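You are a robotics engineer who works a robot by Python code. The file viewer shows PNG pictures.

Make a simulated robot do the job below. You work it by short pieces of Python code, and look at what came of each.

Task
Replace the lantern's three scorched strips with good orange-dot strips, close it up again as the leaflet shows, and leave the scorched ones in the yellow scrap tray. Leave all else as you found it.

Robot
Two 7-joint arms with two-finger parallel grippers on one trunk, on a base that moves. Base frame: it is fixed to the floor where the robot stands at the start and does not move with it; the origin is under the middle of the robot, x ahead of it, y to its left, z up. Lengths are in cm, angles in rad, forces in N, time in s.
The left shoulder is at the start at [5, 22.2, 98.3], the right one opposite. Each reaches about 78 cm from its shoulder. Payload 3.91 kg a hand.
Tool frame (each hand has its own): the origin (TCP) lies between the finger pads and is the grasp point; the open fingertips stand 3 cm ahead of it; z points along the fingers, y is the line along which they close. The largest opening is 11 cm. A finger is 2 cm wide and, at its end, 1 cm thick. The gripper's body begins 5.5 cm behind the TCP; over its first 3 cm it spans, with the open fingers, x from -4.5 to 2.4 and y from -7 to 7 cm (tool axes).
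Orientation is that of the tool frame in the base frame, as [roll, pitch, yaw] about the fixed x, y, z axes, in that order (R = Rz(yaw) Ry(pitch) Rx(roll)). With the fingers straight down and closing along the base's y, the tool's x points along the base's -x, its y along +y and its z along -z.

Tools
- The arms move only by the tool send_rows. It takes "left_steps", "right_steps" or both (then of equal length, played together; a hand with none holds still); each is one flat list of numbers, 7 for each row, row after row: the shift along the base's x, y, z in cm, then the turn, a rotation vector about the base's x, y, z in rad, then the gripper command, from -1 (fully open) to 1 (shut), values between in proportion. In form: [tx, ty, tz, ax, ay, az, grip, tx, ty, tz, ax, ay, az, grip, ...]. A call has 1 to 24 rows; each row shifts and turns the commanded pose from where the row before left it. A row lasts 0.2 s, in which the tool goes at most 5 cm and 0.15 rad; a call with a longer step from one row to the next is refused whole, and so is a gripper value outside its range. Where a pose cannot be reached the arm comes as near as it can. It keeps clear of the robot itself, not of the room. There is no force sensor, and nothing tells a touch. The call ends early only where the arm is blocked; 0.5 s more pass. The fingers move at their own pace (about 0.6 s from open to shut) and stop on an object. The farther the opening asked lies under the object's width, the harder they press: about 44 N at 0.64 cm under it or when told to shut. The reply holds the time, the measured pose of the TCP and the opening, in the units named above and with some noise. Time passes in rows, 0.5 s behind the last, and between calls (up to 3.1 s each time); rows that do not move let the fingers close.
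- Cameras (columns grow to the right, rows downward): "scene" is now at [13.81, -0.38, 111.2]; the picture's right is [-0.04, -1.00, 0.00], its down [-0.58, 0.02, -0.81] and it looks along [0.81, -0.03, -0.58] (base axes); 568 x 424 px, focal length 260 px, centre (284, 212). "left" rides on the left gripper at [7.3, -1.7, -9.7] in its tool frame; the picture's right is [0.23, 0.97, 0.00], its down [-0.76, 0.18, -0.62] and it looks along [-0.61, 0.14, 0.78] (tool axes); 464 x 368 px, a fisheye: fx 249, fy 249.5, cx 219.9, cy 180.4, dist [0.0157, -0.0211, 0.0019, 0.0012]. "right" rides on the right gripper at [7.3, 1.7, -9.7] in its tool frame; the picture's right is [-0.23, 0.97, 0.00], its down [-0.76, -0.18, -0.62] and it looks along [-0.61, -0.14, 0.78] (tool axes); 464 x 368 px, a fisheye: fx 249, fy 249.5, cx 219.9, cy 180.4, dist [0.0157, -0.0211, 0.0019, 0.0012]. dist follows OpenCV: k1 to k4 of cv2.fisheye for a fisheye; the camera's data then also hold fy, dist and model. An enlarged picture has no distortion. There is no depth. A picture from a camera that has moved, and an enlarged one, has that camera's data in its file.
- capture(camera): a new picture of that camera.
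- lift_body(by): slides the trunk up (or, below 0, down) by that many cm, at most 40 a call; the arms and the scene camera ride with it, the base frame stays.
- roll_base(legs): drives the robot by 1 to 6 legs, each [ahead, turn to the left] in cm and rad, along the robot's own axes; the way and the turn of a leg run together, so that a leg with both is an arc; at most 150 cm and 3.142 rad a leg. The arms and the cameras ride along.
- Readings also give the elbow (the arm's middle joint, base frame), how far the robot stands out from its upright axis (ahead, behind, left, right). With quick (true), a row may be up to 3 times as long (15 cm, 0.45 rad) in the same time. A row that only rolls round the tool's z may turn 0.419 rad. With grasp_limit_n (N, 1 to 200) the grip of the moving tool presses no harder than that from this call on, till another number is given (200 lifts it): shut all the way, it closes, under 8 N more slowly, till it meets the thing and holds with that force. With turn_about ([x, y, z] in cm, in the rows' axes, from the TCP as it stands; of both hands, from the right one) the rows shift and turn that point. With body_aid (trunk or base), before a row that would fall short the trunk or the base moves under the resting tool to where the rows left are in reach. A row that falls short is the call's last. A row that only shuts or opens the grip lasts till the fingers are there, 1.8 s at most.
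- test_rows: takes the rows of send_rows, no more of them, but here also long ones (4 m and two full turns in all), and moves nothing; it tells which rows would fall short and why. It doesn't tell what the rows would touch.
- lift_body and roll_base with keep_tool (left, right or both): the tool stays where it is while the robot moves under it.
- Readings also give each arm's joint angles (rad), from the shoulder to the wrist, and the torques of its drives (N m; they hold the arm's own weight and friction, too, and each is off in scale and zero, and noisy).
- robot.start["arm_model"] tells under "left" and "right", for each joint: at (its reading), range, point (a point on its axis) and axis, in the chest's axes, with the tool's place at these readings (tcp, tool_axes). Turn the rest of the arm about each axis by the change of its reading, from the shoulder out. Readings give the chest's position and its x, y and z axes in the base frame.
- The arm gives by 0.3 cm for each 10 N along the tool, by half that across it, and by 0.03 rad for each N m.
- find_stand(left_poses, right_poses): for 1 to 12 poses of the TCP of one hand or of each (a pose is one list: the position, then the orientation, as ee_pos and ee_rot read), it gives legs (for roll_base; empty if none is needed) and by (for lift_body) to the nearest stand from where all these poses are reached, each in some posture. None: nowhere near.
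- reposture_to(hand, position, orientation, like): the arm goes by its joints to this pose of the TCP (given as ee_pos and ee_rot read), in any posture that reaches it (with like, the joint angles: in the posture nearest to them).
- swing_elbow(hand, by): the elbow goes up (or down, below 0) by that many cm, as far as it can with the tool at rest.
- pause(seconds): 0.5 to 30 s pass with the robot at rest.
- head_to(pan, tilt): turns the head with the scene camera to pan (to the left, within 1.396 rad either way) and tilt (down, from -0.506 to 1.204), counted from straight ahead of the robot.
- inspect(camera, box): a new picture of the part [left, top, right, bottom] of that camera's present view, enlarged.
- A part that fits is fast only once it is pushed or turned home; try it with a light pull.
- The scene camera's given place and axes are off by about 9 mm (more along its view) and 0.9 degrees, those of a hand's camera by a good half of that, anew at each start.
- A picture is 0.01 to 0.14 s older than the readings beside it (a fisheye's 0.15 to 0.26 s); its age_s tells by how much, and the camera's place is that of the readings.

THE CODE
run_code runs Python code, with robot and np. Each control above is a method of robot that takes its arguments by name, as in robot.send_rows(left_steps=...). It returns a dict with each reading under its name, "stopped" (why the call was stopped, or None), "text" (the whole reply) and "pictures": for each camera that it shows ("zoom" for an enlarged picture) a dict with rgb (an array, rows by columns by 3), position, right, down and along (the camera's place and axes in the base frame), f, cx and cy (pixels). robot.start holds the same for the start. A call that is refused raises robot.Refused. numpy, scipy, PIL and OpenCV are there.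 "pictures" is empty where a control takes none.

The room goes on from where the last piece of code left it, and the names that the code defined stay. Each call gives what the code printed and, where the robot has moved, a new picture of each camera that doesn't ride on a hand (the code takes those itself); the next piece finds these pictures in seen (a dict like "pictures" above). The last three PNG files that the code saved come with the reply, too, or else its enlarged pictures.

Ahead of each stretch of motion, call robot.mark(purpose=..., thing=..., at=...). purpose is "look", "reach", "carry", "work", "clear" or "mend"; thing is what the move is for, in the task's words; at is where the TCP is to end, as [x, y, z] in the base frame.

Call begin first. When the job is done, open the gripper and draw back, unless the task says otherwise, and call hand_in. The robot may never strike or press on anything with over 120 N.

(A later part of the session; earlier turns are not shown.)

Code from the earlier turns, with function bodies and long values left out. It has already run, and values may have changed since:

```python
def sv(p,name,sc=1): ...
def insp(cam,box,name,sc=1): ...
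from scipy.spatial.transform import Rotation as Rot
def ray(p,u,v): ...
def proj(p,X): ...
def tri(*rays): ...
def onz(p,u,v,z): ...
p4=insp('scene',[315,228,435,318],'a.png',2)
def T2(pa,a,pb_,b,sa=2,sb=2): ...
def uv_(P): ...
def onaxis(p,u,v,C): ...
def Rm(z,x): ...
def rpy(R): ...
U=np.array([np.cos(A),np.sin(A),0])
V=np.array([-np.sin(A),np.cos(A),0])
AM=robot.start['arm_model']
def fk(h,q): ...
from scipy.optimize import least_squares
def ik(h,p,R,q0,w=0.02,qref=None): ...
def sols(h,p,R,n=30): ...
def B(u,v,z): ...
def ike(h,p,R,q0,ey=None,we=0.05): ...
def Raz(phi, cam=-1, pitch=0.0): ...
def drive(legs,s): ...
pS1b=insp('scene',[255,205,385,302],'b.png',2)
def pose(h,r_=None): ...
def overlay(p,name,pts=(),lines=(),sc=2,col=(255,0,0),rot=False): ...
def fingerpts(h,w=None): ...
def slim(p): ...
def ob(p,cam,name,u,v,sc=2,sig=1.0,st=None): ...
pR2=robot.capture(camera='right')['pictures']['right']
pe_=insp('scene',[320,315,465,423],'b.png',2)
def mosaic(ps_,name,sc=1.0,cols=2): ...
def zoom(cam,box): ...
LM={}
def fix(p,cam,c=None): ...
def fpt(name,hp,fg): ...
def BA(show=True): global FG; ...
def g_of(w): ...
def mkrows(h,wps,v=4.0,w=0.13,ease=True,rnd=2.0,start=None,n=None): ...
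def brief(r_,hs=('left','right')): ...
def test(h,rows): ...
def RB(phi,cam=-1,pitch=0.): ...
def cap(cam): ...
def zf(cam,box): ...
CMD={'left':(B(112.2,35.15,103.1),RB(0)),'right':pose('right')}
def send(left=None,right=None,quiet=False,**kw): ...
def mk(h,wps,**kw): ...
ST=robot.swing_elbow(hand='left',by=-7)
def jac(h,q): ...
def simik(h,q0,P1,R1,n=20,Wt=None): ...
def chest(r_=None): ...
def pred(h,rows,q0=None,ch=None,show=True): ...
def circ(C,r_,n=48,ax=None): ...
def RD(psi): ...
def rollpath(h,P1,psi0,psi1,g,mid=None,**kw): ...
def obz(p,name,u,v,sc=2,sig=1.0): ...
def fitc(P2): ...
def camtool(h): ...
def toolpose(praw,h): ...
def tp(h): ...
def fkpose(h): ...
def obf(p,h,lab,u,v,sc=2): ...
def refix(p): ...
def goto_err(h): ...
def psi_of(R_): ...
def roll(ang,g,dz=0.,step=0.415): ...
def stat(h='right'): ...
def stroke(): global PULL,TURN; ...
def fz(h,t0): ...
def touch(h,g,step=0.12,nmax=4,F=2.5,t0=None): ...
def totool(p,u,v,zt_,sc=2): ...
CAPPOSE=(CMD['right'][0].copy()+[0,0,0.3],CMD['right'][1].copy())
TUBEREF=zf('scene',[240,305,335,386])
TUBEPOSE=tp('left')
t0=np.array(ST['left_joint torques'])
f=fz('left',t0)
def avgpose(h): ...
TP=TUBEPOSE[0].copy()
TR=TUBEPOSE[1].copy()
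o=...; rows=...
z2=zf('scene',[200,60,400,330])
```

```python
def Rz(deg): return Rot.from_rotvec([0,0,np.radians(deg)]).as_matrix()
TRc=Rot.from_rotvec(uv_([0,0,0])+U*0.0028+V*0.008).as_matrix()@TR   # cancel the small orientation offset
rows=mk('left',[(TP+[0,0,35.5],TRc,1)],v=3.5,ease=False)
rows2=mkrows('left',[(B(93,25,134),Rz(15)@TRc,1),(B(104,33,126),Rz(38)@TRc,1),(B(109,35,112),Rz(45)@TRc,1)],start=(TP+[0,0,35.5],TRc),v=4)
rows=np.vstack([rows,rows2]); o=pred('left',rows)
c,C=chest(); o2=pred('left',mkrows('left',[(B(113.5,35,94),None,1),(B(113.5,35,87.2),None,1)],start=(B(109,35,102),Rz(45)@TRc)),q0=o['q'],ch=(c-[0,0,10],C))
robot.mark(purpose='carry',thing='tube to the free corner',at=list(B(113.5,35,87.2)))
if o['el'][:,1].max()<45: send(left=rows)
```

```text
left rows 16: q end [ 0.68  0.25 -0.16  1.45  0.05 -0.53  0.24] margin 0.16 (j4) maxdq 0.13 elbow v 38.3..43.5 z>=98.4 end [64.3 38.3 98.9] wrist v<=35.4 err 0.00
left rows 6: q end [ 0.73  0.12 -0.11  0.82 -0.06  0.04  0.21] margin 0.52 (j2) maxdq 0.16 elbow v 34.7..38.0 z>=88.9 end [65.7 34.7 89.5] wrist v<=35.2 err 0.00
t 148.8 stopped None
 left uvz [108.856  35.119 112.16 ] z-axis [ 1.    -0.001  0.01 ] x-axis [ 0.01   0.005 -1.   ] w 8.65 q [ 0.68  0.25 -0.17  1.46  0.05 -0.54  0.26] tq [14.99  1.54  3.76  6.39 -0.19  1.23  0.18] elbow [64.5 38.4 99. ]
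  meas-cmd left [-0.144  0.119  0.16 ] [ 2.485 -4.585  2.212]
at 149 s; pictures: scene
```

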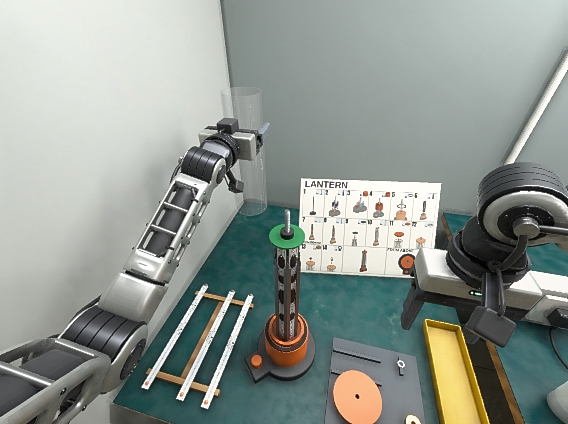

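```python
def trunk(by,keep=None):
    global ST
    z0=chest()[0][2]; ST=robot.lift_body(by=by,**({'keep_tool':keep} if keep else {})); dz=chest()[0][2]-z0
    for h in ('left','right'):
        if keep not in (h,'both'): CMD[h]=(CMD[h][0]+[0,0,by],CMD[h][1])
    print('trunk',dz,ST['stopped'])
robot.mark(purpose='carry',thing='tube to the free corner',at=list(B(113.5,35,87.3)))
trunk(-10)
rows=mk('left',[(B(113.5,35,94),None,1),(B(113.5,35,88.3),None,1)],v=3.5); pred('left',rows)
send(left=rows); t0=np.array(ST['left_joint torques'])
print(touch('left',1,0.3,6,3.0,t0))
z2=zf('scene',[190,150,330,255]); overlay(z2,'b.png')
```

```text
trunk -9.939999999999998 None
left rows 6: q end [ 0.73  0.13 -0.12  0.88 -0.05 -0.02  0.22] margin 0.53 (j2) maxdq 0.15 elbow v 34.8..37.8 z>=89.0 end [65.6 34.8 89.4] wrist v<=35.0 err 0.00
t 152.9 stopped None
 left uvz [113.265  35.16   88.3  ] z-axis [ 1.    -0.003  0.011] x-axis [ 0.011  0.006 -1.   ] w 8.65 q [ 0.73  0.13 -0.11  0.88 -0.04 -0.01  0.21] tq [17.12 -0.07  2.5   7.19 -0.07  1.36  0.14] elbow [65.5 34.4 89.6]
  meas-cmd left [-0.235  0.16   0.   ] [ 3.58  -6.273  0.212]
z 88.09 cmd 88.0 F 0.7
z 88.09 cmd 87.7 F 3.8
True
at 154 s; pictures: scene, b.png
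```

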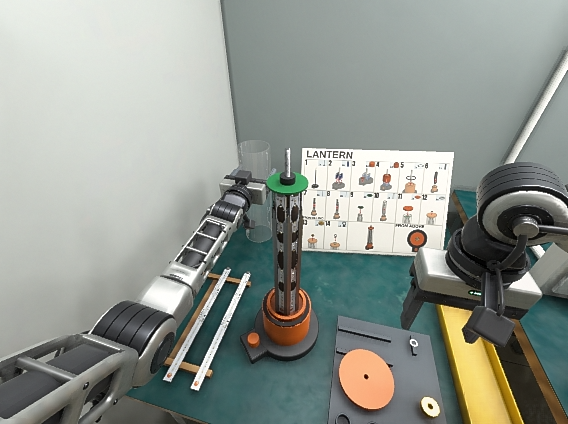

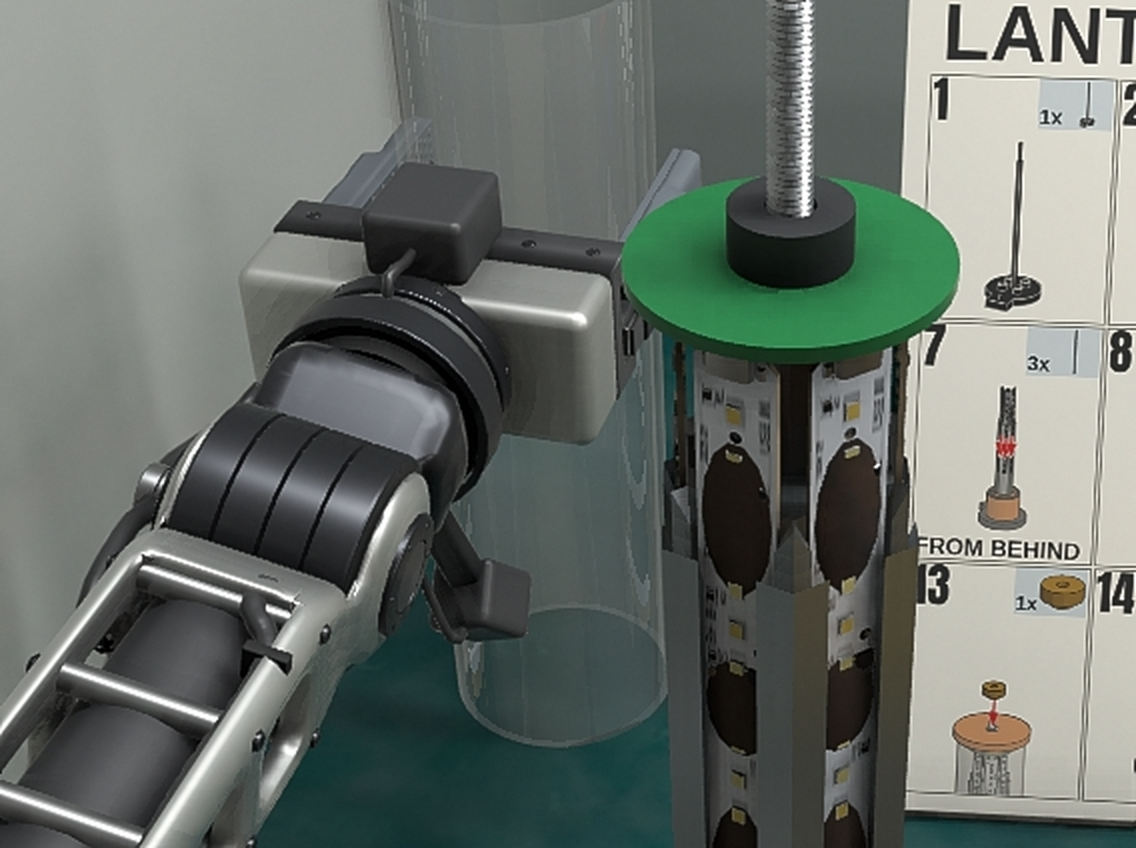

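```python
TUBEDOWN=(CMD['left'][0]+[0,0,0.3],CMD['left'][1].copy()); TUBEDOWN_TP=tp('left')
robot.mark(purpose='clear',thing='tube',at=list(B(98,37,92)))
send(left=[[0,0,0.2,0,0,0,1],[0,0,0,0,0,0,-1],[0,0,0,0,0,0,-1]],quiet=True)
TUBEPIC=cap('left')
rl=mk('left',[(B(104,35,88.5),None,-1),(B(98,37,92),None,-1)],v=3); pred('left',rl)
AX=np.array([84.5,19.05])
rr=mk('right',[(B(79,-1,111),RD(125),g_of(5)),(B(82,9,115),RD(70),g_of(4)),(B(*AX,114.5),RD(15),g_of(3.4))],w=0.145); o=pred('right',rr); print(test('right',rr))
```

```text
left rows 7: q end [ 0.19  0.28 -0.04  1.8   0.03 -0.41  0.25] margin 0.54 (j2) maxdq 0.20 elbow v 35.1..39.5 z>=82.4 end [51.8 39.5 82.4] wrist v<=37.1 err 0.00
right rows 22: q end [ 2.14 -0.27 -1.68  0.68 -1.01  1.83  0.73] margin 0.13 (j2) maxdq 0.14 elbow v -31.1..-3.3 z>=110.7 end [ 68.3  -3.3 125.2] wrist v<=18.9 err 0.00
every row is in reach
at 155 s; pictures: scene
```

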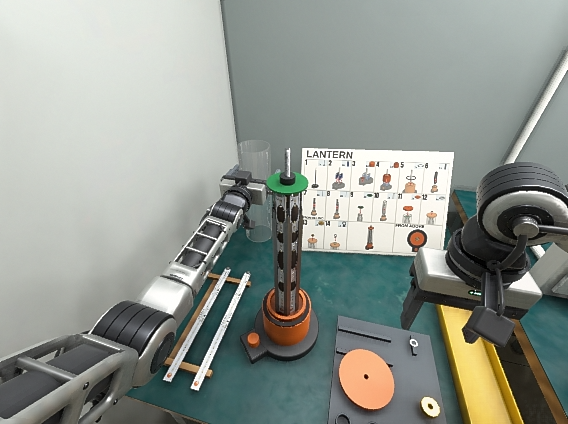

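```python
robot.mark(purpose='reach',thing='green board',at=list(B(*AX,107.5)))
send(left=rl,right=rr); stat()
z5=zf('right',[150,10,300,170]); overlay(z5,'c.png',rot=True)
z2=zf('scene',[240,140,335,211]); overlay(z2,'b.png')
```

```text
t 159.5 stopped None
 left uvz [98.016 37.102 91.94 ] z-axis [ 1.    -0.003  0.009] x-axis [ 0.009  0.005 -1.   ] w 11.00 q [ 0.19  0.28 -0.04  1.81  0.04 -0.41  0.25] tq [ 9.05  2.33  3.2   5.4  -0.1   0.82  0.17] elbow [52.  39.4 82.2]
 right uvz [ 84.513  18.976 114.53 ] z-axis [ 0.    -0.001 -1.   ] x-axis [0.965 0.261 0.   ] w 3.44 q [ 2.18 -0.27 -1.77  0.7  -0.91  1.79  0.72] tq [ 8.23  4.5   4.25 -2.23  0.09 -0.07 -0.02] elbow [ 67.8  -3.1 126.2]
  meas-cmd left [ 0.016  0.102 -0.06 ] [ 2.327 -3.543  0.212]
  meas-cmd right [ 0.013 -0.074  0.03 ] [-0.572 -0.154  2.201]
[ 84.451  18.79  114.598] cmd [ 84.5   19.05 114.5 ] psi 15.1 15.0 tq [8.23, 4.5, 4.25, -2.23, 0.09, -0.07, -0.02] w 3.44 q7 0.719
at 160 s; pictures: scene, c.png, b.png
```

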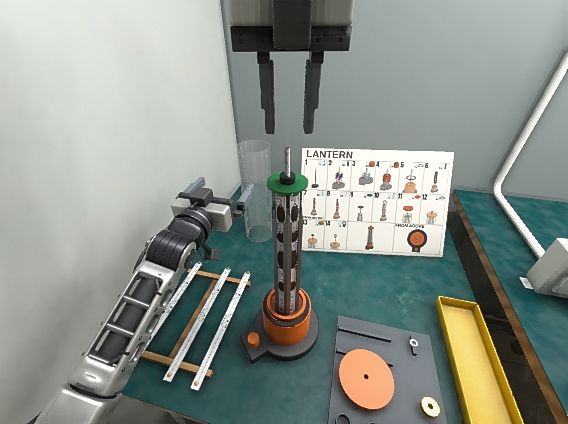

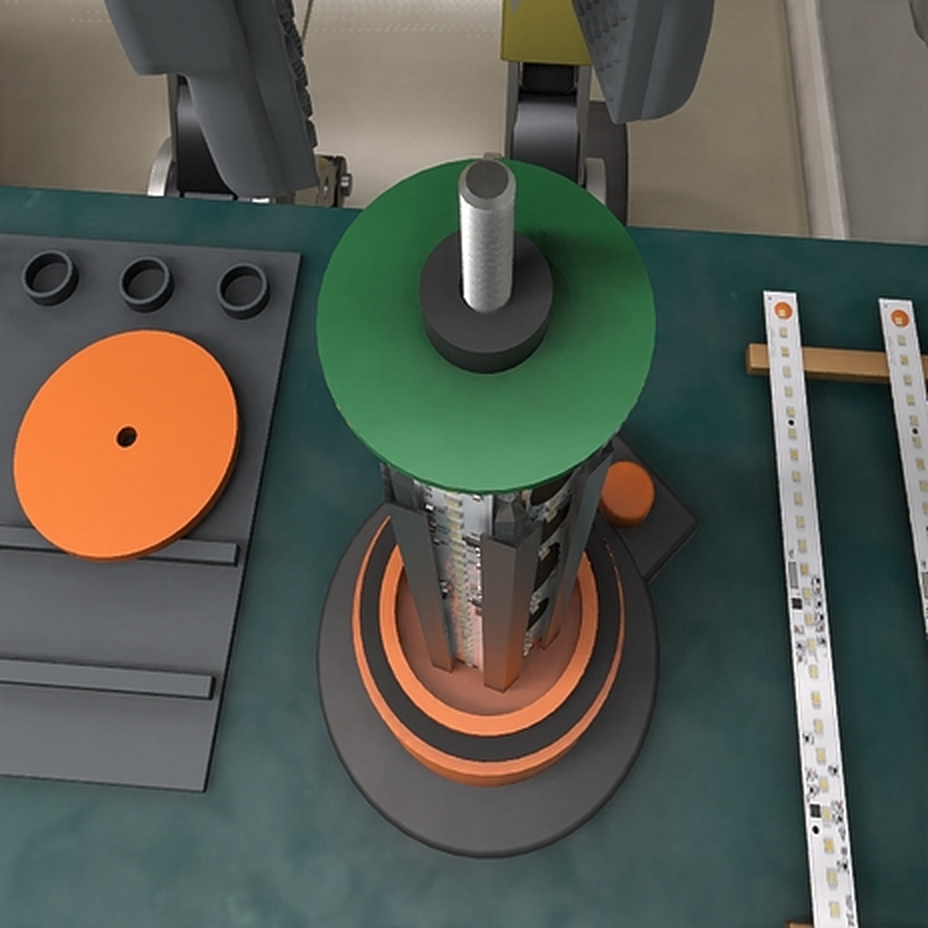

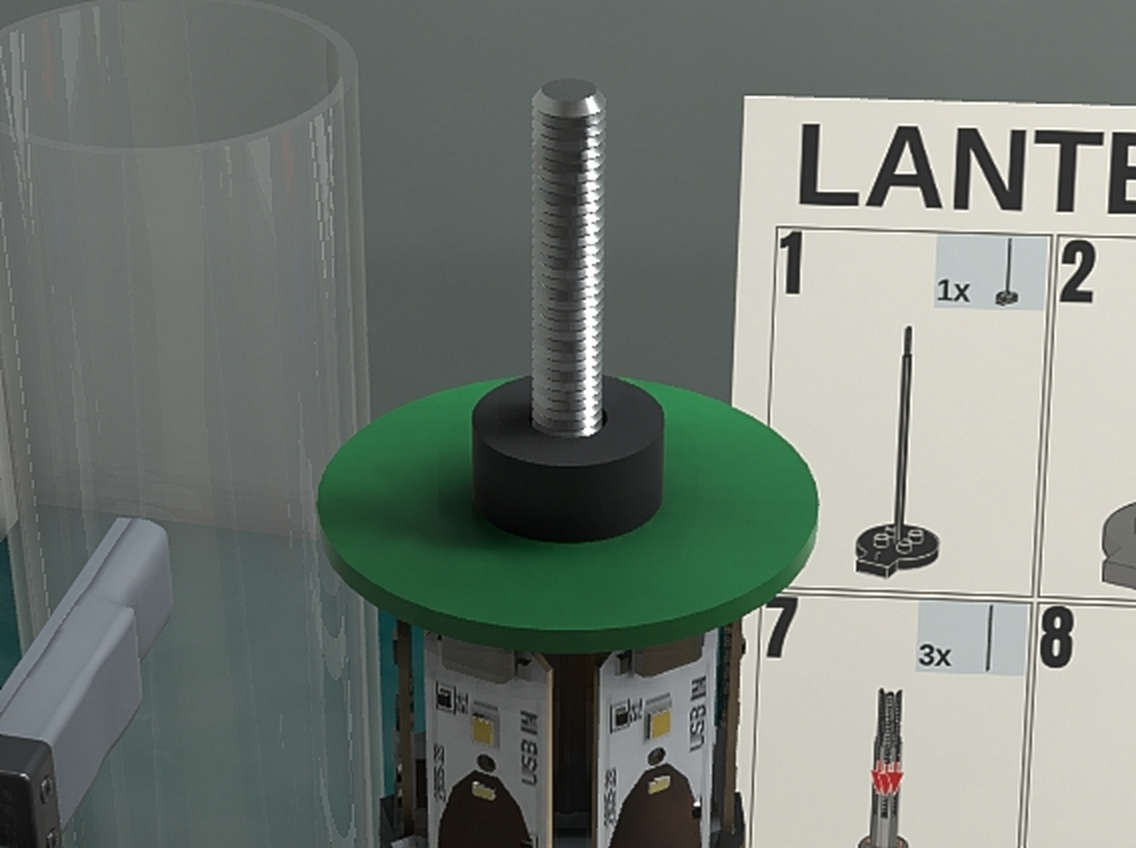

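```python
obz(z5,'rod4',928-488,928-180);obz(z2,'rod4',569,90);obz(z5,'hub4',928-486,928-290);obz(z2,'hub4',568,417)
obz(z5,'dot3',928-783,928-311);obz(z5,'dot2',928-900,928-318);obz(z5,'plFL',928-300,928-253);obz(z5,'plBL',928-206,928-792)
BA(); z2=refix(z2); print(uv_(LM['rod4']),uv_(LM['hub4']))
for nm,a,w_ in [('hub top',(568,417),192),('board top',(568,493),500)]:
    X,s_=onaxis(z2,a[0]/2,a[1]/2,LM['hub4']); print(nm,uv_(X),w_/2*s_)
X,_=onaxis(z2,568/2,542/2,LM['hub4']-(U*.97+V*.26)*1.07); print('hub bottom',X[2])
for v_ in (631,653): print('board edge',onaxis(z2,568/2,v_/2,LM['hub4']-(U*.97+V*.26)*2.8)[0][2])
fe=fix(pe_,'scene'); print('rails',[uv_(onz(fe,a[0]/2,a[1]/2,67.4)) for a in [(106,253),(105,275),(477,342),(476,370),(91,418),(88,444),(484,521),(484,550)]])
```

```text
scene [-0.01  -0.768  0.973] [5.836 1.715 7.693]
left [ 0.428  0.147 -0.644] [0.234 3.116 4.183]
right [-0.506 -0.307  0.276] [ 4.028 -1.975 -1.866]
FG [0.977 2.963 0.096]
rms cm 0.10990921622779605
[('s', 'L:-+', 0.12), ('s', 'L:++', 0.17), ('s', 'L:--', 0.13), ('s', 'R:++', 0.13), ('s', 'plBR', 0.19), ('s', 'plFL', 0.13), ('s', 'ring', 0.13), ('l', 'ring', 0.26), ('s', 'lfTR', 0.17), ('l', 'lfTL', 0.15), ('l', 'lfTR', 0.28), ('l', 'lfTR', 0.14), ('s', 'knob', 0.12), ('r', 'knob', 0.14), ('r', 'dot1', 0.14), ('r', 'dot2', 0.5), ('r', 'dot3', 0.41), ('r', 'bFL', 0.13), ('s', 'R:-+', 0.13), ('r', 'tip2', 0.13), ('r', 'tip1', 0.13), ('r', 'plFL', 0.34)]
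[ 84.604  19.177 109.454] [ 84.589  19.135 105.525]
hub top [ 84.607  19.059 105.522] 2.193904163402542
board top [ 84.607  19.056 104.524] 5.80985472753163
hub bottom 104.50969824334575
board edge 104.42711709165418
board edge 104.14122004082107
rails [array([87.345,  7.853, 67.4  ]), array([86.654,  7.819, 67.4  ]), array([87.379, -3.397, 67.4  ]), array([86.533, -3.331, 67.4  ]), array([82.378,  7.827, 67.4  ]), array([81.645,  7.841, 67.4  ]), array([82.348, -3.367, 67.4  ]), array([81.584, -3.331, 67.4  ])]
at 160 s; pictures: none, as the robot has not moved
```

```python
ht=totool(refix(z5),928-486,928-290,114.55-105.5); print('hub in tool',ht)
Pb=CMD['right'][0]+CMD['right'][1]@np.array([ht[0],ht[1],0]); Pb[2]=107.6; print(uv_(Pb))
robot.mark(purpose='reach',thing='green board',at=list(Pb))
send(right=mk('right',[(Pb+[0,0,3],None,g_of(3.4)),(Pb,None,g_of(3.4))],v=2),quiet=True); stat(); t0=np.array(ST['right_joint torques'])
z5=zf('right',[160,90,290,220]); P_,R_=toolpose(z5['raw'],'right'); overlay(z5,'c.png',lines=[circ(P_+R_[:,2]*(P_[2]-105.5),1.1)])
send(right=[[0,0,0,0,0,0,1]],grasp_limit_n=25,quiet=True); stat(); print(fz('right',t0))
BGRIP=(CMD['right'][0].copy(),CMD['right'][1].copy()); BREF=zf('right',[160,90,290,220])
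robot.mark(purpose='work',thing='lift green board off',at=list(Pb+[0,0,6]))
send(right=[[0,0,.2,0,0,0,1],[0,0,.2,0,0,0,1]],quiet=True); stat(); print(fz('right',t0))
z2=zf('scene',[240,140,335,211]); overlay(z2,'b.png')
```

```text
hub in tool [ 0.247 -0.344  9.05 ]
[ 84.649  19.446 107.6  ]
[ 84.677  19.361 107.747] cmd [ 84.649  19.446 107.6  ] psi 15.2 15.0 tq [7.97, 3.61, 5.69, -2.49, 0.03, 0.01, -0.12] w 3.44 q7 0.81
[ 84.664  19.216 107.736] cmd [ 84.649  19.446 107.6  ] psi 15.2 15.0 tq [8.44, 1.52, 6.15, -2.36, 0.26, -0.36, -0.01] w 1.92 q7 0.81
-0.06422806234167411
[ 84.662  19.195 108.113] cmd [ 84.649  19.446 108.   ] psi 15.1 15.0 tq [9.04, 2.31, 7.1, -2.41, 0.27, -0.37, -0.12] w 1.92 q7 0.806
-2.0255385165631816
at 163 s; pictures: scene, c.png, b.png
```

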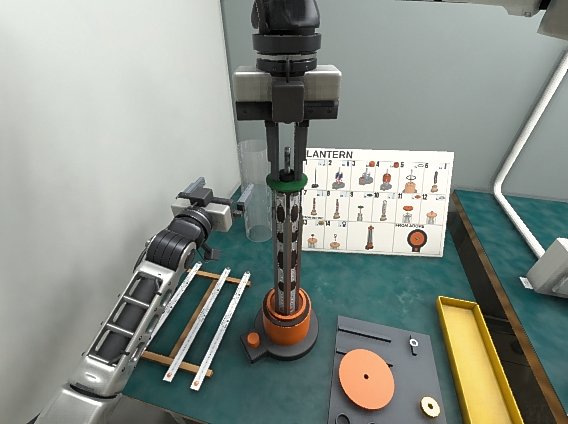

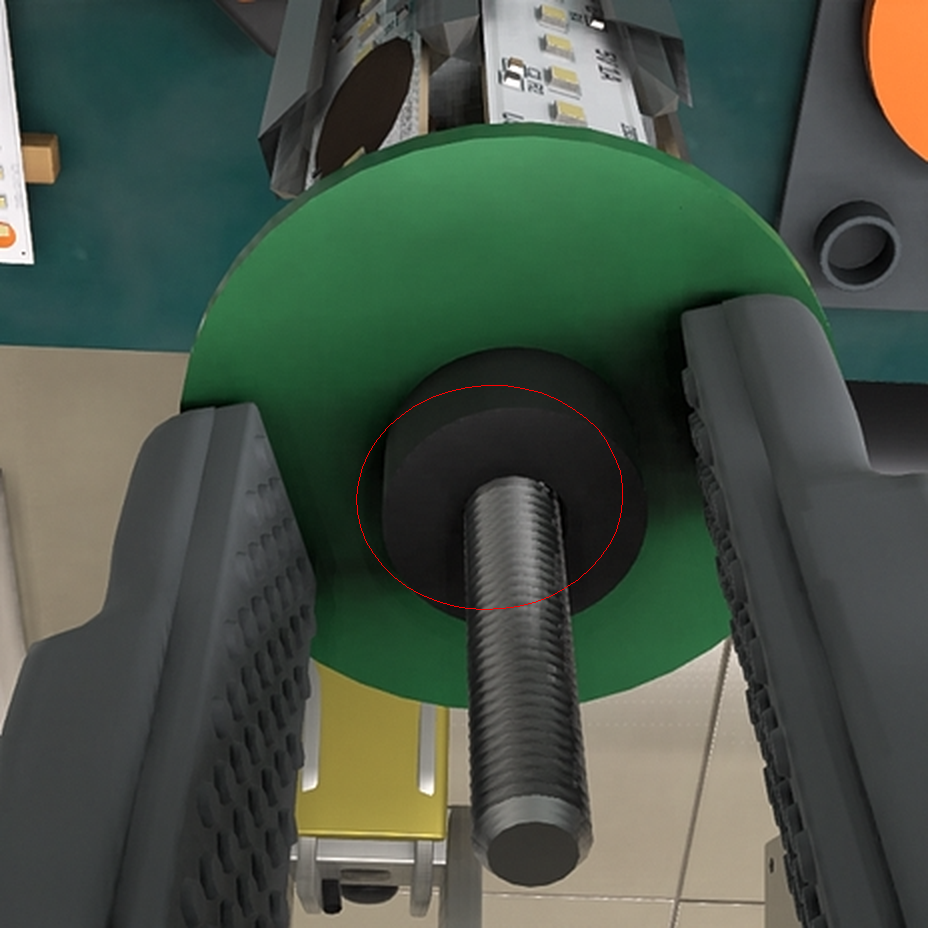

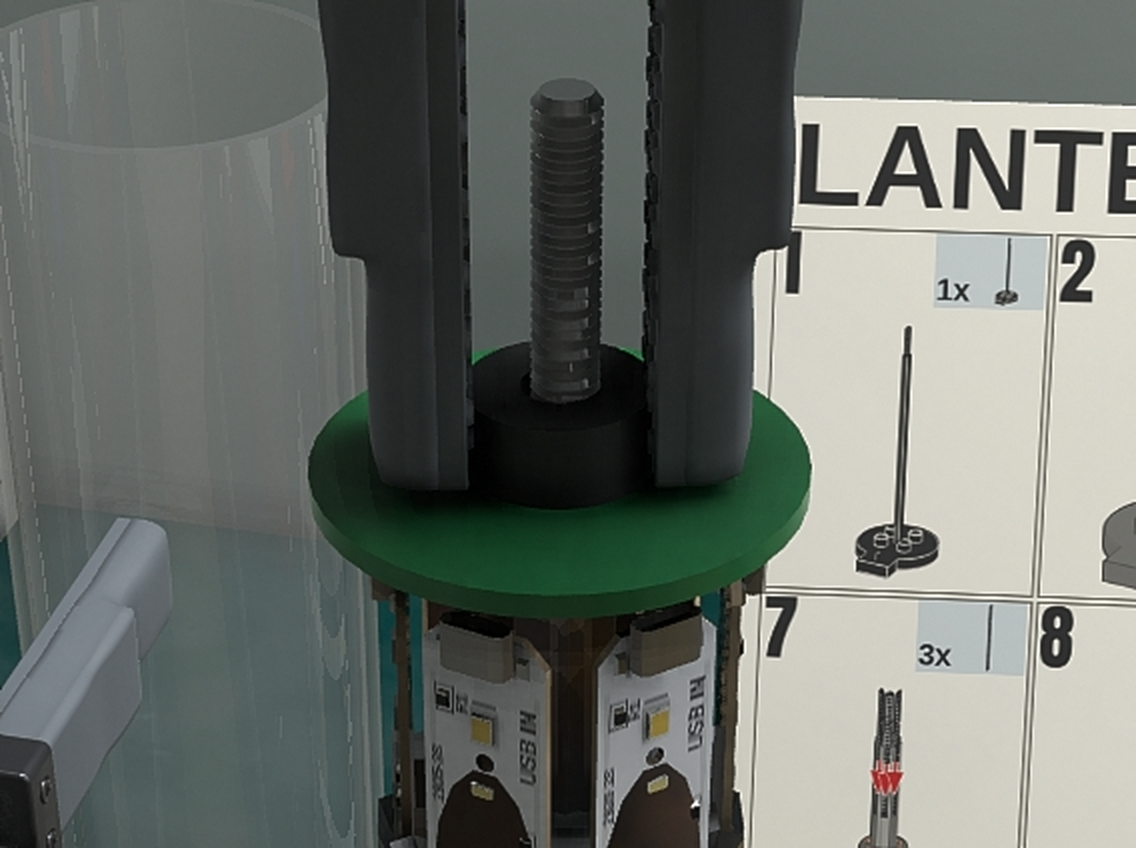

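```python
P0=CMD['right'][0]-V*0.15
rows=mk('right',[(P0+[0,0,1.5],None,1),(P0+[0,0,7.2],None,1)],v=1.5,ease=False); pred('right',rows)
send(right=rows,quiet=True); stat()
z2=zf('scene',[240,120,335,191]); overlay(z2,'a.png')
z3=zf('scene',[240,165,335,236]); overlay(z3,'b.png')
```

```text
right rows 5: q end [ 2.18 -0.3  -1.77  0.63 -0.92  1.83  0.69] margin 0.10 (j2) maxdq 0.08 elbow v -5.0..-2.5 z>=124.6 end [ 67.6  -2.5 125.7] wrist v<=19.1 err 0.00
[ 84.645  19.115 115.424] cmd [ 84.649  19.296 115.2  ] psi 15.2 15.0 tq [8.52, 3.67, 3.74, -2.49, -0.01, 0.08, -0.09] w 1.92 q7 0.688
at 164 s; pictures: scene, a.png, b.png
```

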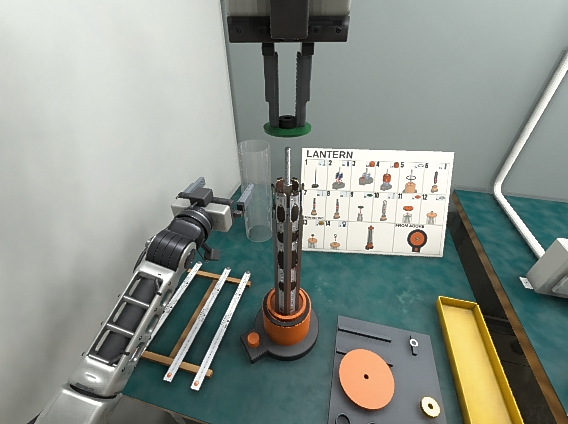

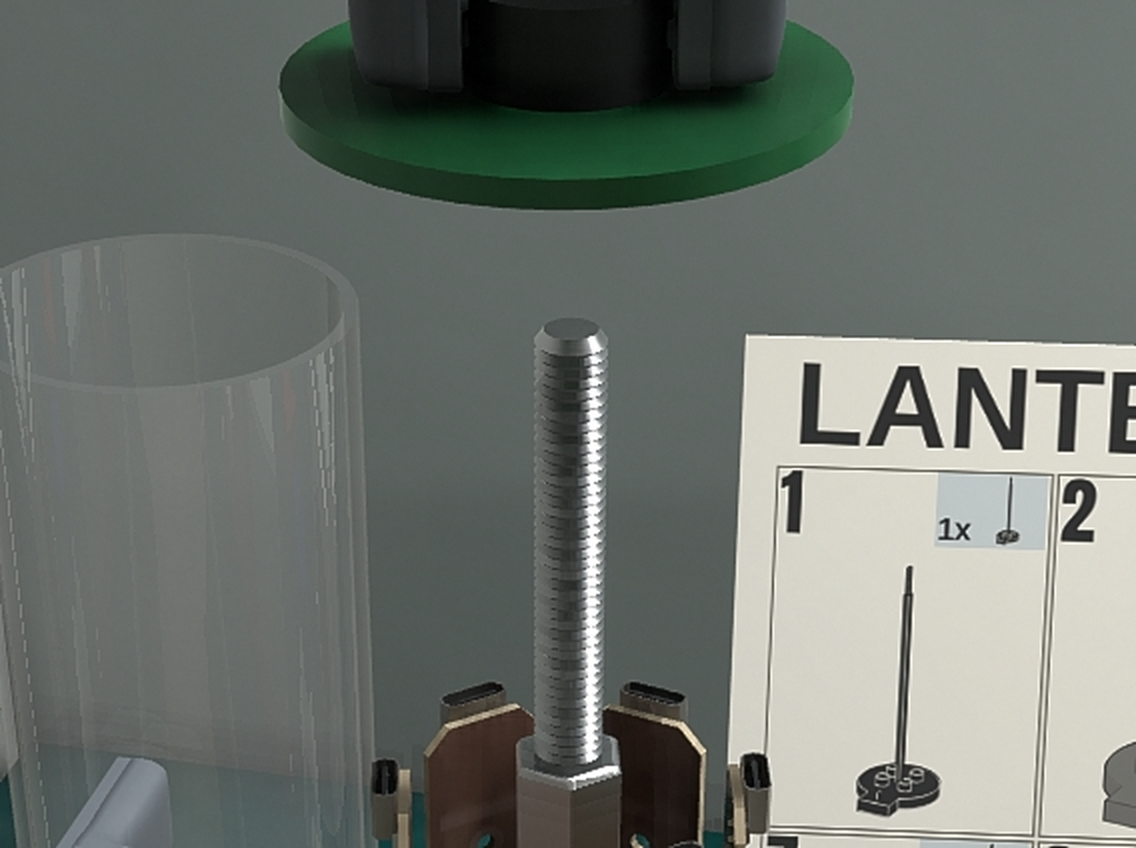

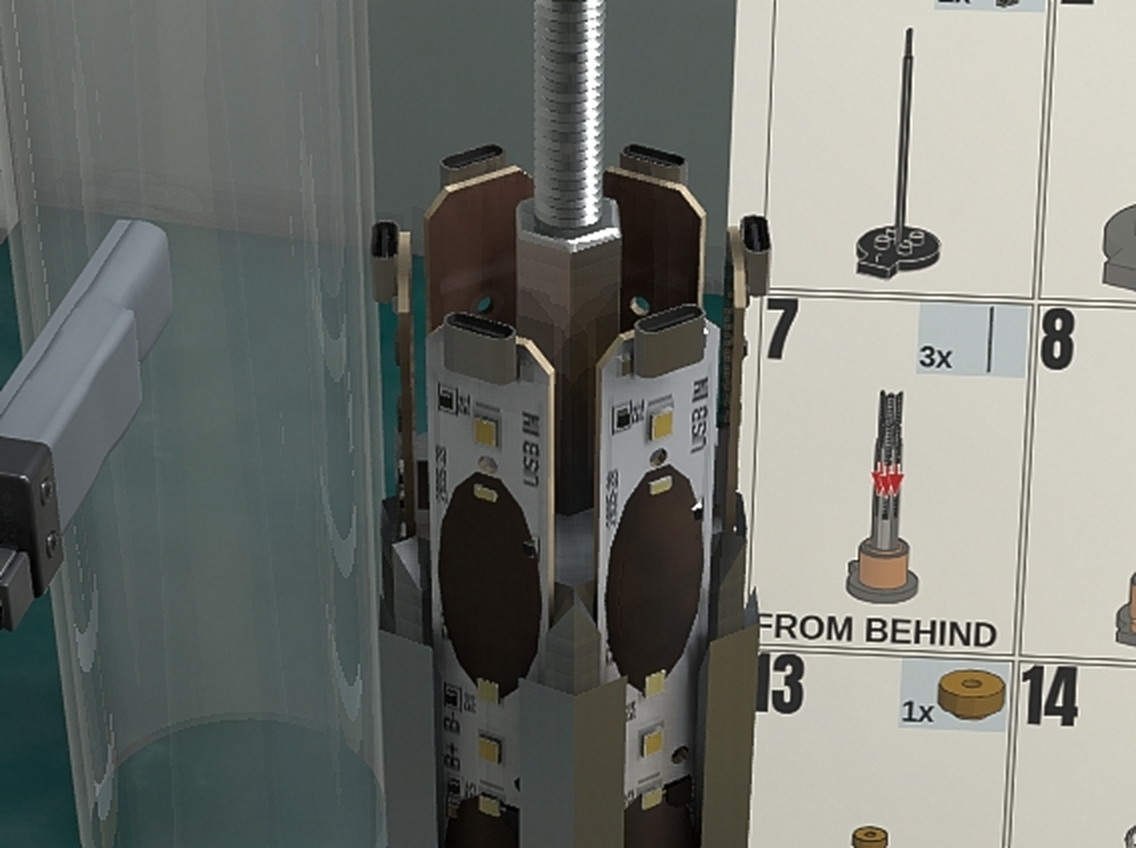

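```python
STRIPTOP=z3
fS=fix(pS1b,'scene'); f4=fix(p4,'scene'); fR2=fix(pR2,'right')
TRAY=[tri(ray(fS,a[0]/2,a[1]/2),ray(fR2,b[0]/2,b[1]/2)) for a,b in [((777,642),(371,32)),((1018,653),(288,56)),((879,83),(379,318)),((699,75),(442,305))]]
print([(uv_(x),e) for x,e in TRAY])
def seq(h,segs,q0=None,start=None,ch=None,**kw):
    st=start or CMD[h]; q=q0
    for nm,w_ in segs:
        rows=mkrows(h,w_,start=st,**kw); print(nm,end=': '); o=pred(h,rows,q0=q,ch=ch); q=o['q']
        P_=[a[0] for a in w_ if a[0] is not None][-1]; Rr=[st[1]]+[a[1] for a in w_ if a[1] is not None]; st=(P_,Rr[-1])
    return q
def SP(phi,d,z,ax=None):
    ax=AX if ax is None else ax; a=np.radians(phi); return B(ax[0]-d*np.cos(a),ax[1]-d*np.sin(a),z)
AX=np.array([84.6,19.15])
for cam,psi in ((1,0),(-1,180)):
    print('CAM',cam)
    seq('right',[('board',[(B(88,5,113),RD(15 if cam==1 else 70),1),(B(94,0,95),RD(15 if cam==1 else 140),1),(B(94.5,0,69.6),RD(15 if cam==1 else 200),1)]),
     ('to45',[(B(90,0,85),None,1),(SP(45,14,100),RB(45,cam,0.3),1),(SP(45,4.7,102.5),RB(45,cam),1)]),
     ('lift',[(SP(45,4.7,128),None,1)]),
     ('tray',[(SP(45,12,128),None,1),(B(90,-12,110),RB(15,cam,0.9),1),(B(96,-18.5,85),RD(psi),1),(B(96,-18.5,70),None,1)]),
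     ('to-15',[(B(92,-15,85),None,1),(B(72,5,101),RB(5,cam,0.6),1),(SP(-15,10,102.5),RB(-15,cam),1),(SP(-15,4.7,102.5),None,1)]),
     ('lift',[(SP(-15,4.7,128),None,1)]),
     ('tray',[(B(76,8,128),RB(0,cam,0.1),1),(B(88,-12,110),RB(0,cam,0.9),1),(B(96,-18.5,85),RD(psi),1),(B(96,-18.5,70),None,1)]),
     ])
```

```text
[(array([ 67.04 , -14.402,  69.061]), [0.17, 0.17]), (array([ 66.85 , -22.787,  69.324]), [0.02, 0.02]), (array([ 99.496, -22.883,  69.173]), [0.18, 0.18]), (array([ 99.215, -14.692,  69.52 ]), [0.08, 0.08])]
CAM 1
board: right rows 17: q end [ 1.35  0.08 -2.09  0.74 -1.32  1.05  0.38] margin 0.18 (j2) maxdq 0.16 elbow v -19.1..-4.6 z>=102.5 end [ 73.3 -13.8 102.5] wrist v<=17.4 err 0.00
to45: right rows 19: q end [ 1.54  0.5  -1.84  2.24 -3.47  1.    1.8 ] margin -0.61 (j5) maxdq 0.20 elbow v -31.0..-15.2 z>=104.2 end [ 71.5 -25.7 108.7] wrist v<=2.3 err 0.00
lift: right rows 8: q end [ 2.24  0.53 -1.58  2.07 -2.47  0.76  1.55] margin -0.54 (j5) maxdq 0.15 elbow v -26.6..-25.8 z>=110.1 end [ 65.5 -26.5 126.6] wrist v<=2.3 err 0.00
tray: right rows 22: q end [ 1.36  0.42 -2.09  0.74 -1.24  1.03  0.28] margin 0.21 (j4) maxdq 0.18 elbow v -36.8..-23.7 z>=103.3 end [ 71.6 -23.7 103.3] wrist v<=0.9 err 0.00
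to-15: right rows 20: q end [ 2.17 -0.59 -2.11  1.65 -2.12  1.9   2.44] margin -0.26 (j2) maxdq 0.24 elbow v -31.9..6.5 z>=105.1 end [ 64.8   4.7 122.7] wrist v<=26.5 err 0.00
lift: right rows 8: q end [ 2.58 -0.28 -1.74  1.49 -2.03  1.79  1.83] margin -0.16 (j2) maxdq 0.10 elbow v -3.1..4.0 z>=123.9 end [ 59.7  -3.1 133.7] wrist v<=25.2 err 0.00
tray: right rows 23: q end [ 1.32  0.44 -1.97  0.74 -1.35  1.07  0.29] margin 0.21 (j2) maxdq 0.21 elbow v -35.8..-5.5 z>=102.5 end [ 71.2 -24.1 102.5] wrist v<=22.6 err 0.00
CAM -1
board: right rows 27: q end [ 1.27  0.12 -1.86  0.75 -1.55  1.13 -2.83] margin 0.14 (j2) maxdq 0.18 elbow v -20.2..-3.6 z>=100.7 end [ 72.8 -14.9 100.7] wrist v<=18.3 err 0.00
to45: right rows 18: q end [ 1.3   0.53 -1.61  2.24 -3.44  0.93 -1.58] margin -0.58 (j5) maxdq 0.19 elbow v -32.3..-16.4 z>=102.1 end [ 70.2 -26.6 102.9] wrist v<=2.2 err 0.00
lift: right rows 8: q end [ 1.99  0.51 -1.33  2.08 -2.45  0.9  -1.82] margin -0.50 (j5) maxdq 0.15 elbow v -26.6..-25.9 z>=104.2 end [ 69.  -25.9 121.5] wrist v<=2.2 err 0.00
tray: right rows 22: q end [ 1.26  0.46 -1.79  0.76 -1.5   1.12 -2.84] margin 0.16 (j7) maxdq 0.18 elbow v -37.2..-24.7 z>=101.3 end [ 70.6 -24.7 101.3] wrist v<=0.8 err 0.00
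to-15: right rows 20: q end [ 1.9  -0.46 -2.    1.65 -2.45  2.1  -0.89] margin -0.23 (j6) maxdq 0.24 elbow v -34.0..4.1 z>=102.6 end [ 69.1   1.8 117.7] wrist v<=26.4 err 0.00
lift: right rows 8: q end [ 2.36 -0.26 -1.56  1.5  -2.31  1.97 -1.44] margin -0.09 (j6) maxdq 0.09 elbow v -3.6..1.3 z>=118.9 end [ 64.3  -3.6 130.2] wrist v<=25.1 err 0.00
tray: right rows 23: q end [ 1.21  0.47 -1.65  0.76 -1.62  1.17 -2.84] margin 0.04 (j6) maxdq 0.21 elbow v -36.2..-6.0 z>=100.3 end [ 70.1 -24.9 100.3] wrist v<=22.5 err 0.00
at 164 s; pictures: none, as the robot has not moved
```

```python
def tochest(P,R_,ch=None):
    c,C=ch or chest(); return C.T@(P-c),C.T@R_
def family(h,P,R_,n=40,ch=None,branch=-1):
    p,Rr=tochest(P,R_,ch); out=[s for s in sols(h,p,Rr,n) if np.sign(s[0][5])==branch]
    out.sort(key=lambda s:s[1][2]); last=None
    for q,e,m in out:
        if last is None or np.abs(q-last).max()>0.25: print('  ',np.round(q,2),'elbow',np.round(e,1),'m %.2f'%m); last=q
for h,phi in (('right',-15),('left',45),('left',-15)):
    for z in (102.5,128):
        print(h,phi,z); family(h,SP(phi,4.7,z),RB(phi,-1),30)
```

```text
right -15 102.5
   [ 0.66 -0.38 -1.28  1.64 -1.11 -1.82  1.01] elbow [ 21.9  -9.4 -20.9] m 0.02
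right -15 128
   [ 2.34 -0.27 -1.54  1.49  0.8  -1.99  1.69] elbow [ 25.3 -12.4  19.6] m 0.02
   [ 2.64 -0.3  -1.79  1.49  1.17 -1.73  1.86] elbow [ 18.8 -11.7  24.3] m 0.11
left 45 102.5
   [ 0.26 -0.38 -0.81  1.87 -1.68 -1.59  0.82] elbow [ 13.2   9.8 -25.9] m 0.02
   [ 0.57 -0.15 -1.03  1.87 -1.4  -1.99  0.83] elbow [ 21.6  16.1 -24. ] m 0.02
   [ 2.23 -0.36 -2.31  1.87  1.4  -1.99  2.72] elbow [27.4 10.3 15.7] m 0.02
left 45 128
   [ 2.7  -0.04 -2.02  1.72  1.34 -1.99  1.97] elbow [18.5 19.1 26.4] m 0.02
left -15 102.5
left -15 128
   [ 1.16 -0.38 -0.1   2.38 -0.14 -1.99 -0.11] elbow [31.1 11.  -9.1] m 0.02
   [ 1.22 -0.04 -0.24  2.38  0.15 -1.99  0.28] elbow [33.6 20.6 -8.3] m 0.02
   [ 1.33  0.29 -0.41  2.38  0.42 -1.89  0.64] elbow [33.4 29.9 -5. ] m 0.12
   [ 1.53  0.59 -0.65  2.38  0.62 -1.71  0.97] elbow [30.4 37.9  0.6] m 0.14
   [ 1.88  0.83 -1.04  2.38  0.76 -1.47  1.25] elbow [25.  43.   7.5] m 0.14
   [-0.86  2.23  1.67  2.38  0.82 -1.27  1.45] elbow [19.8 44.6 13. ] m 0.13
   [-0.2   2.34  0.96  2.38  0.83 -0.94  1.79] elbow [10.5 42.4 21.3] m 0.13
   [ 2.95  0.8  -2.18  2.38  0.83 -0.93  1.79] elbow [10.4 42.3 21.4] m 0.02
   [ 0.08  2.55  0.65  2.38  0.74 -0.72  2.08] elbow [ 4.7 37.9 25.4] m 0.02
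at 164 s; pictures: none, as the robot has not moved
```

```python
for h,phi in (('right',45),('right',15),('left',15),('left',25)):
    for z in (102.5,128):
        print(h,phi,z); family(h,SP(phi,4.7,z),RB(phi,-1),24)
print('rack');
for v_ in (32.8,47.2): print(v_); family('left',B(94.5,v_,70),RD(180),24)
```

```text
right 45 102.5
   [ 0.18 -0.12 -0.57  2.24  0.25 -0.9  -0.17] elbow [ 11.8 -17.5 -28.7] m 0.27
   [ 0.05 -0.33 -0.48  2.24  0.32 -0.97 -0.46] elbow [  8.2 -11.7 -27.7] m 0.07
   [ 0.47  0.23 -0.83  2.24  0.06 -0.83  0.45] elbow [ 19.5 -27.5 -25.6] m 0.27
   [ 1.04  0.51 -1.36  2.24 -0.22 -0.88  1.27] elbow [ 28.4 -34.9 -13.4] m 0.27
right 45 128
   [ 1.1  -0.38 -0.35  2.07  0.29 -1.59  0.16] elbow [ 30.3 -10.5 -10.7] m 0.02
   [ 1.42  0.16 -0.72  2.07  0.59 -1.31  0.74] elbow [ 34.5 -25.6  -3. ] m 0.44
   [ 1.74  0.41 -1.06  2.07  0.69 -1.07  1.1 ] elbow [ 32.5 -32.4   5.5] m 0.44
   [ 2.5   0.49 -1.86  2.07  0.56 -0.62  1.87] elbow [ 21.7 -34.5  21.4] m 0.44
right 15 102.5
   [ 0.4  -0.11 -1.08  2.11 -0.81 -1.25  0.73] elbow [ 17.2 -17.1 -26.7] m 0.29
   [ 0.69  0.01 -1.26  2.11 -0.68 -1.48  0.98] elbow [ 24.5 -20.6 -22.6] m 0.40
   [ 1.3   0.08 -1.67  2.11 -0.3  -1.78  1.53] elbow [ 33.7 -22.5  -8.2] m 0.22
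right 15 128
   [ 1.31 -0.38 -0.74  1.95 -0.26 -1.83  0.57] elbow [31.6 -9.9 -5.6] m 0.02
   [ 1.5  -0.2  -0.87  1.95 -0.02 -1.86  0.84] elbow [ 33.9 -14.7  -0.8] m 0.14
   [ 1.84  0.02 -1.12  1.95  0.36 -1.79  1.27] elbow [ 33.5 -20.9   8.6] m 0.22
   [ 2.35  0.14 -1.55  1.95  0.76 -1.5   1.72] elbow [ 26.2 -24.5  20.8] m 0.51
left 15 102.5
   [-0.03 -0.22 -0.75  2.35 -1.21 -1.12  0.52] elbow [  5.6  14.5 -28.8] m 0.16
   [ 0.71  0.3  -1.22  2.35 -0.86 -1.92  0.98] elbow [ 24.3  29.1 -21.6] m 0.09
left 15 128
   [ 1.17 -0.38 -0.53  2.17 -0.83 -1.97  0.09] elbow [30.8 10.2 -9. ] m 0.02
   [ 2.32  0.42 -1.52  2.17  0.81 -1.99  1.67] elbow [25.3 32.7 19.2] m 0.02
   [ 2.66  0.39 -1.84  2.17  1.03 -1.73  1.88] elbow [18.5 31.8 24.8] m 0.28
left 25 102.5
   [ 0.09 -0.24 -0.83  2.21 -1.4  -1.32  0.66] elbow [  9.   13.9 -28.4] m 0.17
   [ 0.3  -0.07 -0.94  2.21 -1.28 -1.58  0.72] elbow [ 14.8  18.6 -28. ] m 0.30
   [ 0.54  0.08 -1.1   2.21 -1.13 -1.86  0.83] elbow [ 21.2  23.  -25.1] m 0.15
   [ 2.23 -0.2  -2.3   2.21  1.03 -1.99  2.77] elbow [28.6 14.9 16.7] m 0.02
left 25 128
   [ 2.52  0.27 -1.74  2.04  1.   -1.99  1.85] elbow [22.3 28.4 23.5] m 0.02
rack
32.8
   [ 0.73 -0.04  0.14  0.91 -0.12 -1.63 -0.09] elbow [ 26.3  21.4 -20.9] m 0.36
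   [ 0.87  0.36 -0.81  0.91  0.79 -1.49  0.32] elbow [ 27.5  31.5 -17.3] m 0.52
   [ 0.98 -0.38  1.12  0.91 -1.02 -1.39 -0.46] elbow [ 29.   12.8 -15. ] m 0.02
   [ 1.04  0.46 -1.26  0.91  1.15 -1.33  0.43] elbow [ 29.   33.7 -13.5] m 0.68
   [ 1.25  0.47 -1.75  0.91  1.53 -1.14  0.48] elbow [30.9 34.  -9. ] m 0.82
47.2
   [ 0.93  0.06  0.78  0.67 -0.57 -1.47 -0.5 ] elbow [ 29.6  25.3 -16.6] m 0.46
   [ 0.9   0.5  -0.64  0.67  0.79 -1.42 -0.05] elbow [ 26.9  35.4 -15.4] m 0.59
   [ 1.03  0.59 -1.14  0.67  1.21 -1.29  0.04] elbow [ 27.5  37.3 -12.5] m 0.64
   [ 1.16 -0.05  1.53  0.67 -1.29 -1.26 -0.66] elbow [ 32.4  22.9 -11.9] m 0.36
   [ 1.07  0.6  -1.28  0.67  1.32 -1.25  0.05] elbow [ 27.8  37.5 -11.7] m 0.64
   [ 1.25 -0.04  1.82  0.67 -1.56 -1.17 -0.68] elbow [33.2 23.1 -9.8] m 0.37
at 164 s; pictures: none, as the robot has not moved
```

```python
def best(h,P,R_,ch,q0s,ymax=34):
    p,Rr=tochest(P,R_,ch); rg=np.array(AM[h]['range']); bst=(-1,None,None); sgn=1 if h=='left' else -1
    def f(q):
        P_,R2,pts,_=fk(h,q); m=np.minimum(q-rg[:,0],rg[:,1]-q); e=pts[3]
        return np.r_[3*(P_-p),90*Rot.from_matrix(R2@Rr.T).as_rotvec(),3*np.maximum(0,0.6-m)**2,0.3*max(0,sgn*e[1]-ymax),0.3*max(0,min(24-e[0],22-sgn*e[1]))]
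    for q0 in q0s:
        s=least_squares(f,q0,max_nfev=60); q=s.x; m=np.minimum(q-rg[:,0],rg[:,1]-q).min()
        if np.linalg.norm(s.fun[:6])<0.3 and m>bst[0]: bst=(m,q,fk(h,q)[2][3])
    return bst
c,C=chest()
for u_ in (84.6,90):
  for zt in (112,122):
    for phi in (-30,-15,0,15):
        s='u %.0f trunk %d phi %d:'%(u_,zt,phi)
        for h in ('left','right'):
            for z in (102.5,128):
                m,q,e=best(h,SP(phi,4.7,z,(u_,20)),RB(phi,-1),(np.r_[c[:2],zt],C),[np.array([0.5,0.2,-0.6,2.1,-0.3,-1.3,0.7])],34 if h=='left' else 45)
                s+=' %s%d m=%.2f'%(h[0],z,m)
        print(s)
```

```text
u 85 trunk 112 phi -30: l102 m=-0.00 l128 m=0.13 r102 m=-0.14 r128 m=-0.11
u 85 trunk 112 phi -15: l102 m=-0.06 l128 m=0.08 r102 m=0.04 r128 m=0.09
u 85 trunk 112 phi 0: l102 m=0.01 l128 m=0.02 r102 m=0.22 r128 m=0.29
u 85 trunk 112 phi 15: l102 m=0.16 l128 m=0.04 r102 m=0.44 r128 m=0.49
u 85 trunk 122 phi -30: l102 m=0.22 l128 m=-0.05 r102 m=-0.11 r128 m=-0.26
u 85 trunk 122 phi -15: l102 m=0.17 l128 m=-0.11 r102 m=0.10 r128 m=-0.12
u 85 trunk 122 phi 0: l102 m=0.22 l128 m=-0.04 r102 m=0.31 r128 m=0.04
u 85 trunk 122 phi 15: l102 m=0.36 l128 m=0.12 r102 m=0.52 r128 m=0.22
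u 90 trunk 112 phi -30: l102 m=0.18 l128 m=0.30 r102 m=-0.14 r128 m=-0.13
u 90 trunk 112 phi -15: l102 m=0.12 l128 m=0.24 r102 m=0.06 r128 m=0.09
u 90 trunk 112 phi 0: l102 m=0.17 l128 m=0.17 r102 m=0.27 r128 m=0.31
u 90 trunk 112 phi 15: l102 m=0.31 l128 m=0.15 r102 m=0.50 r128 m=0.53
u 90 trunk 122 phi -30: l102 m=0.38 l128 m=0.14 r102 m=-0.14 r128 m=-0.17
u 90 trunk 122 phi -15: l102 m=0.32 l128 m=0.08 r102 m=0.10 r128 m=-0.02
u 90 trunk 122 phi 0: l102 m=0.36 l128 m=0.13 r102 m=0.32 r128 m=0.17
u 90 trunk 122 phi 15: l102 m=0.49 l128 m=0.27 r102 m=0.53 r128 m=0.40
at 164 s; pictures: none, as the robot has not moved
```

```python
rows=mk('right',[(B(87,6,114),RD(25),1),(B(93.5,1,98),RD(45),1),(B(94.5,1,80),RD(60),1),(B(94.5,1,70.6),None,1)],v=4.5); o=pred('right',rows); print(test('right',rows))
robot.mark(purpose='carry',thing='green board to the bench',at=list(B(94.5,1,69.5)))
send(right=rows); stat(); t0=np.array(ST['right_joint torques'])
send(right=[[0,0,-.5,0,0,0,1],[0,0,-.3,0,0,0,1]],quiet=True); print(fz('right',t0))
print(touch('right',1,0.18,5,2.5,t0))
z5=zf('right',[160,90,290,220]); overlay(z5,'c.png')
```

```text
right rows 15: q end [ 1.34  0.08 -2.01  0.76 -1.39  1.09 -0.37] margin 0.19 (j2) maxdq 0.18 elbow v -18.9..-5.0 z>=102.6 end [ 73.3 -13.8 102.6] wrist v<=17.1 err 0.00
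every row is in reach
t 167.7 stopped None
 right uvz [94.548  0.898 70.65 ] z-axis [-0.003 -0.003 -1.   ] x-axis [ 0.497  0.868 -0.004] w 1.92 q [ 1.34  0.08 -2.02  0.75 -1.38  1.09 -0.37] tq [10.81 -0.4   5.33  0.07  0.09  0.04 -0.01] elbow [ 73.3 -13.6 102.6]
  meas-cmd right [ 0.048 -0.102  0.05 ] [-3.173  2.507  3.801]
[94.56   0.859 70.807] cmd [94.5  1.  70.6] psi 60.1 60.0 tq [10.81, -0.4, 5.33, 0.07, 0.09, 0.04, -0.01] w 1.92 q7 -0.372
0.81425012172777
z 69.79 cmd 69.62 F 1.3
z 69.72 cmd 69.44 F 1.5
z 69.44 cmd 69.26 F 2.1
z 69.64 cmd 69.08 F 5.2
True
at 171 s; pictures: scene, c.png
```

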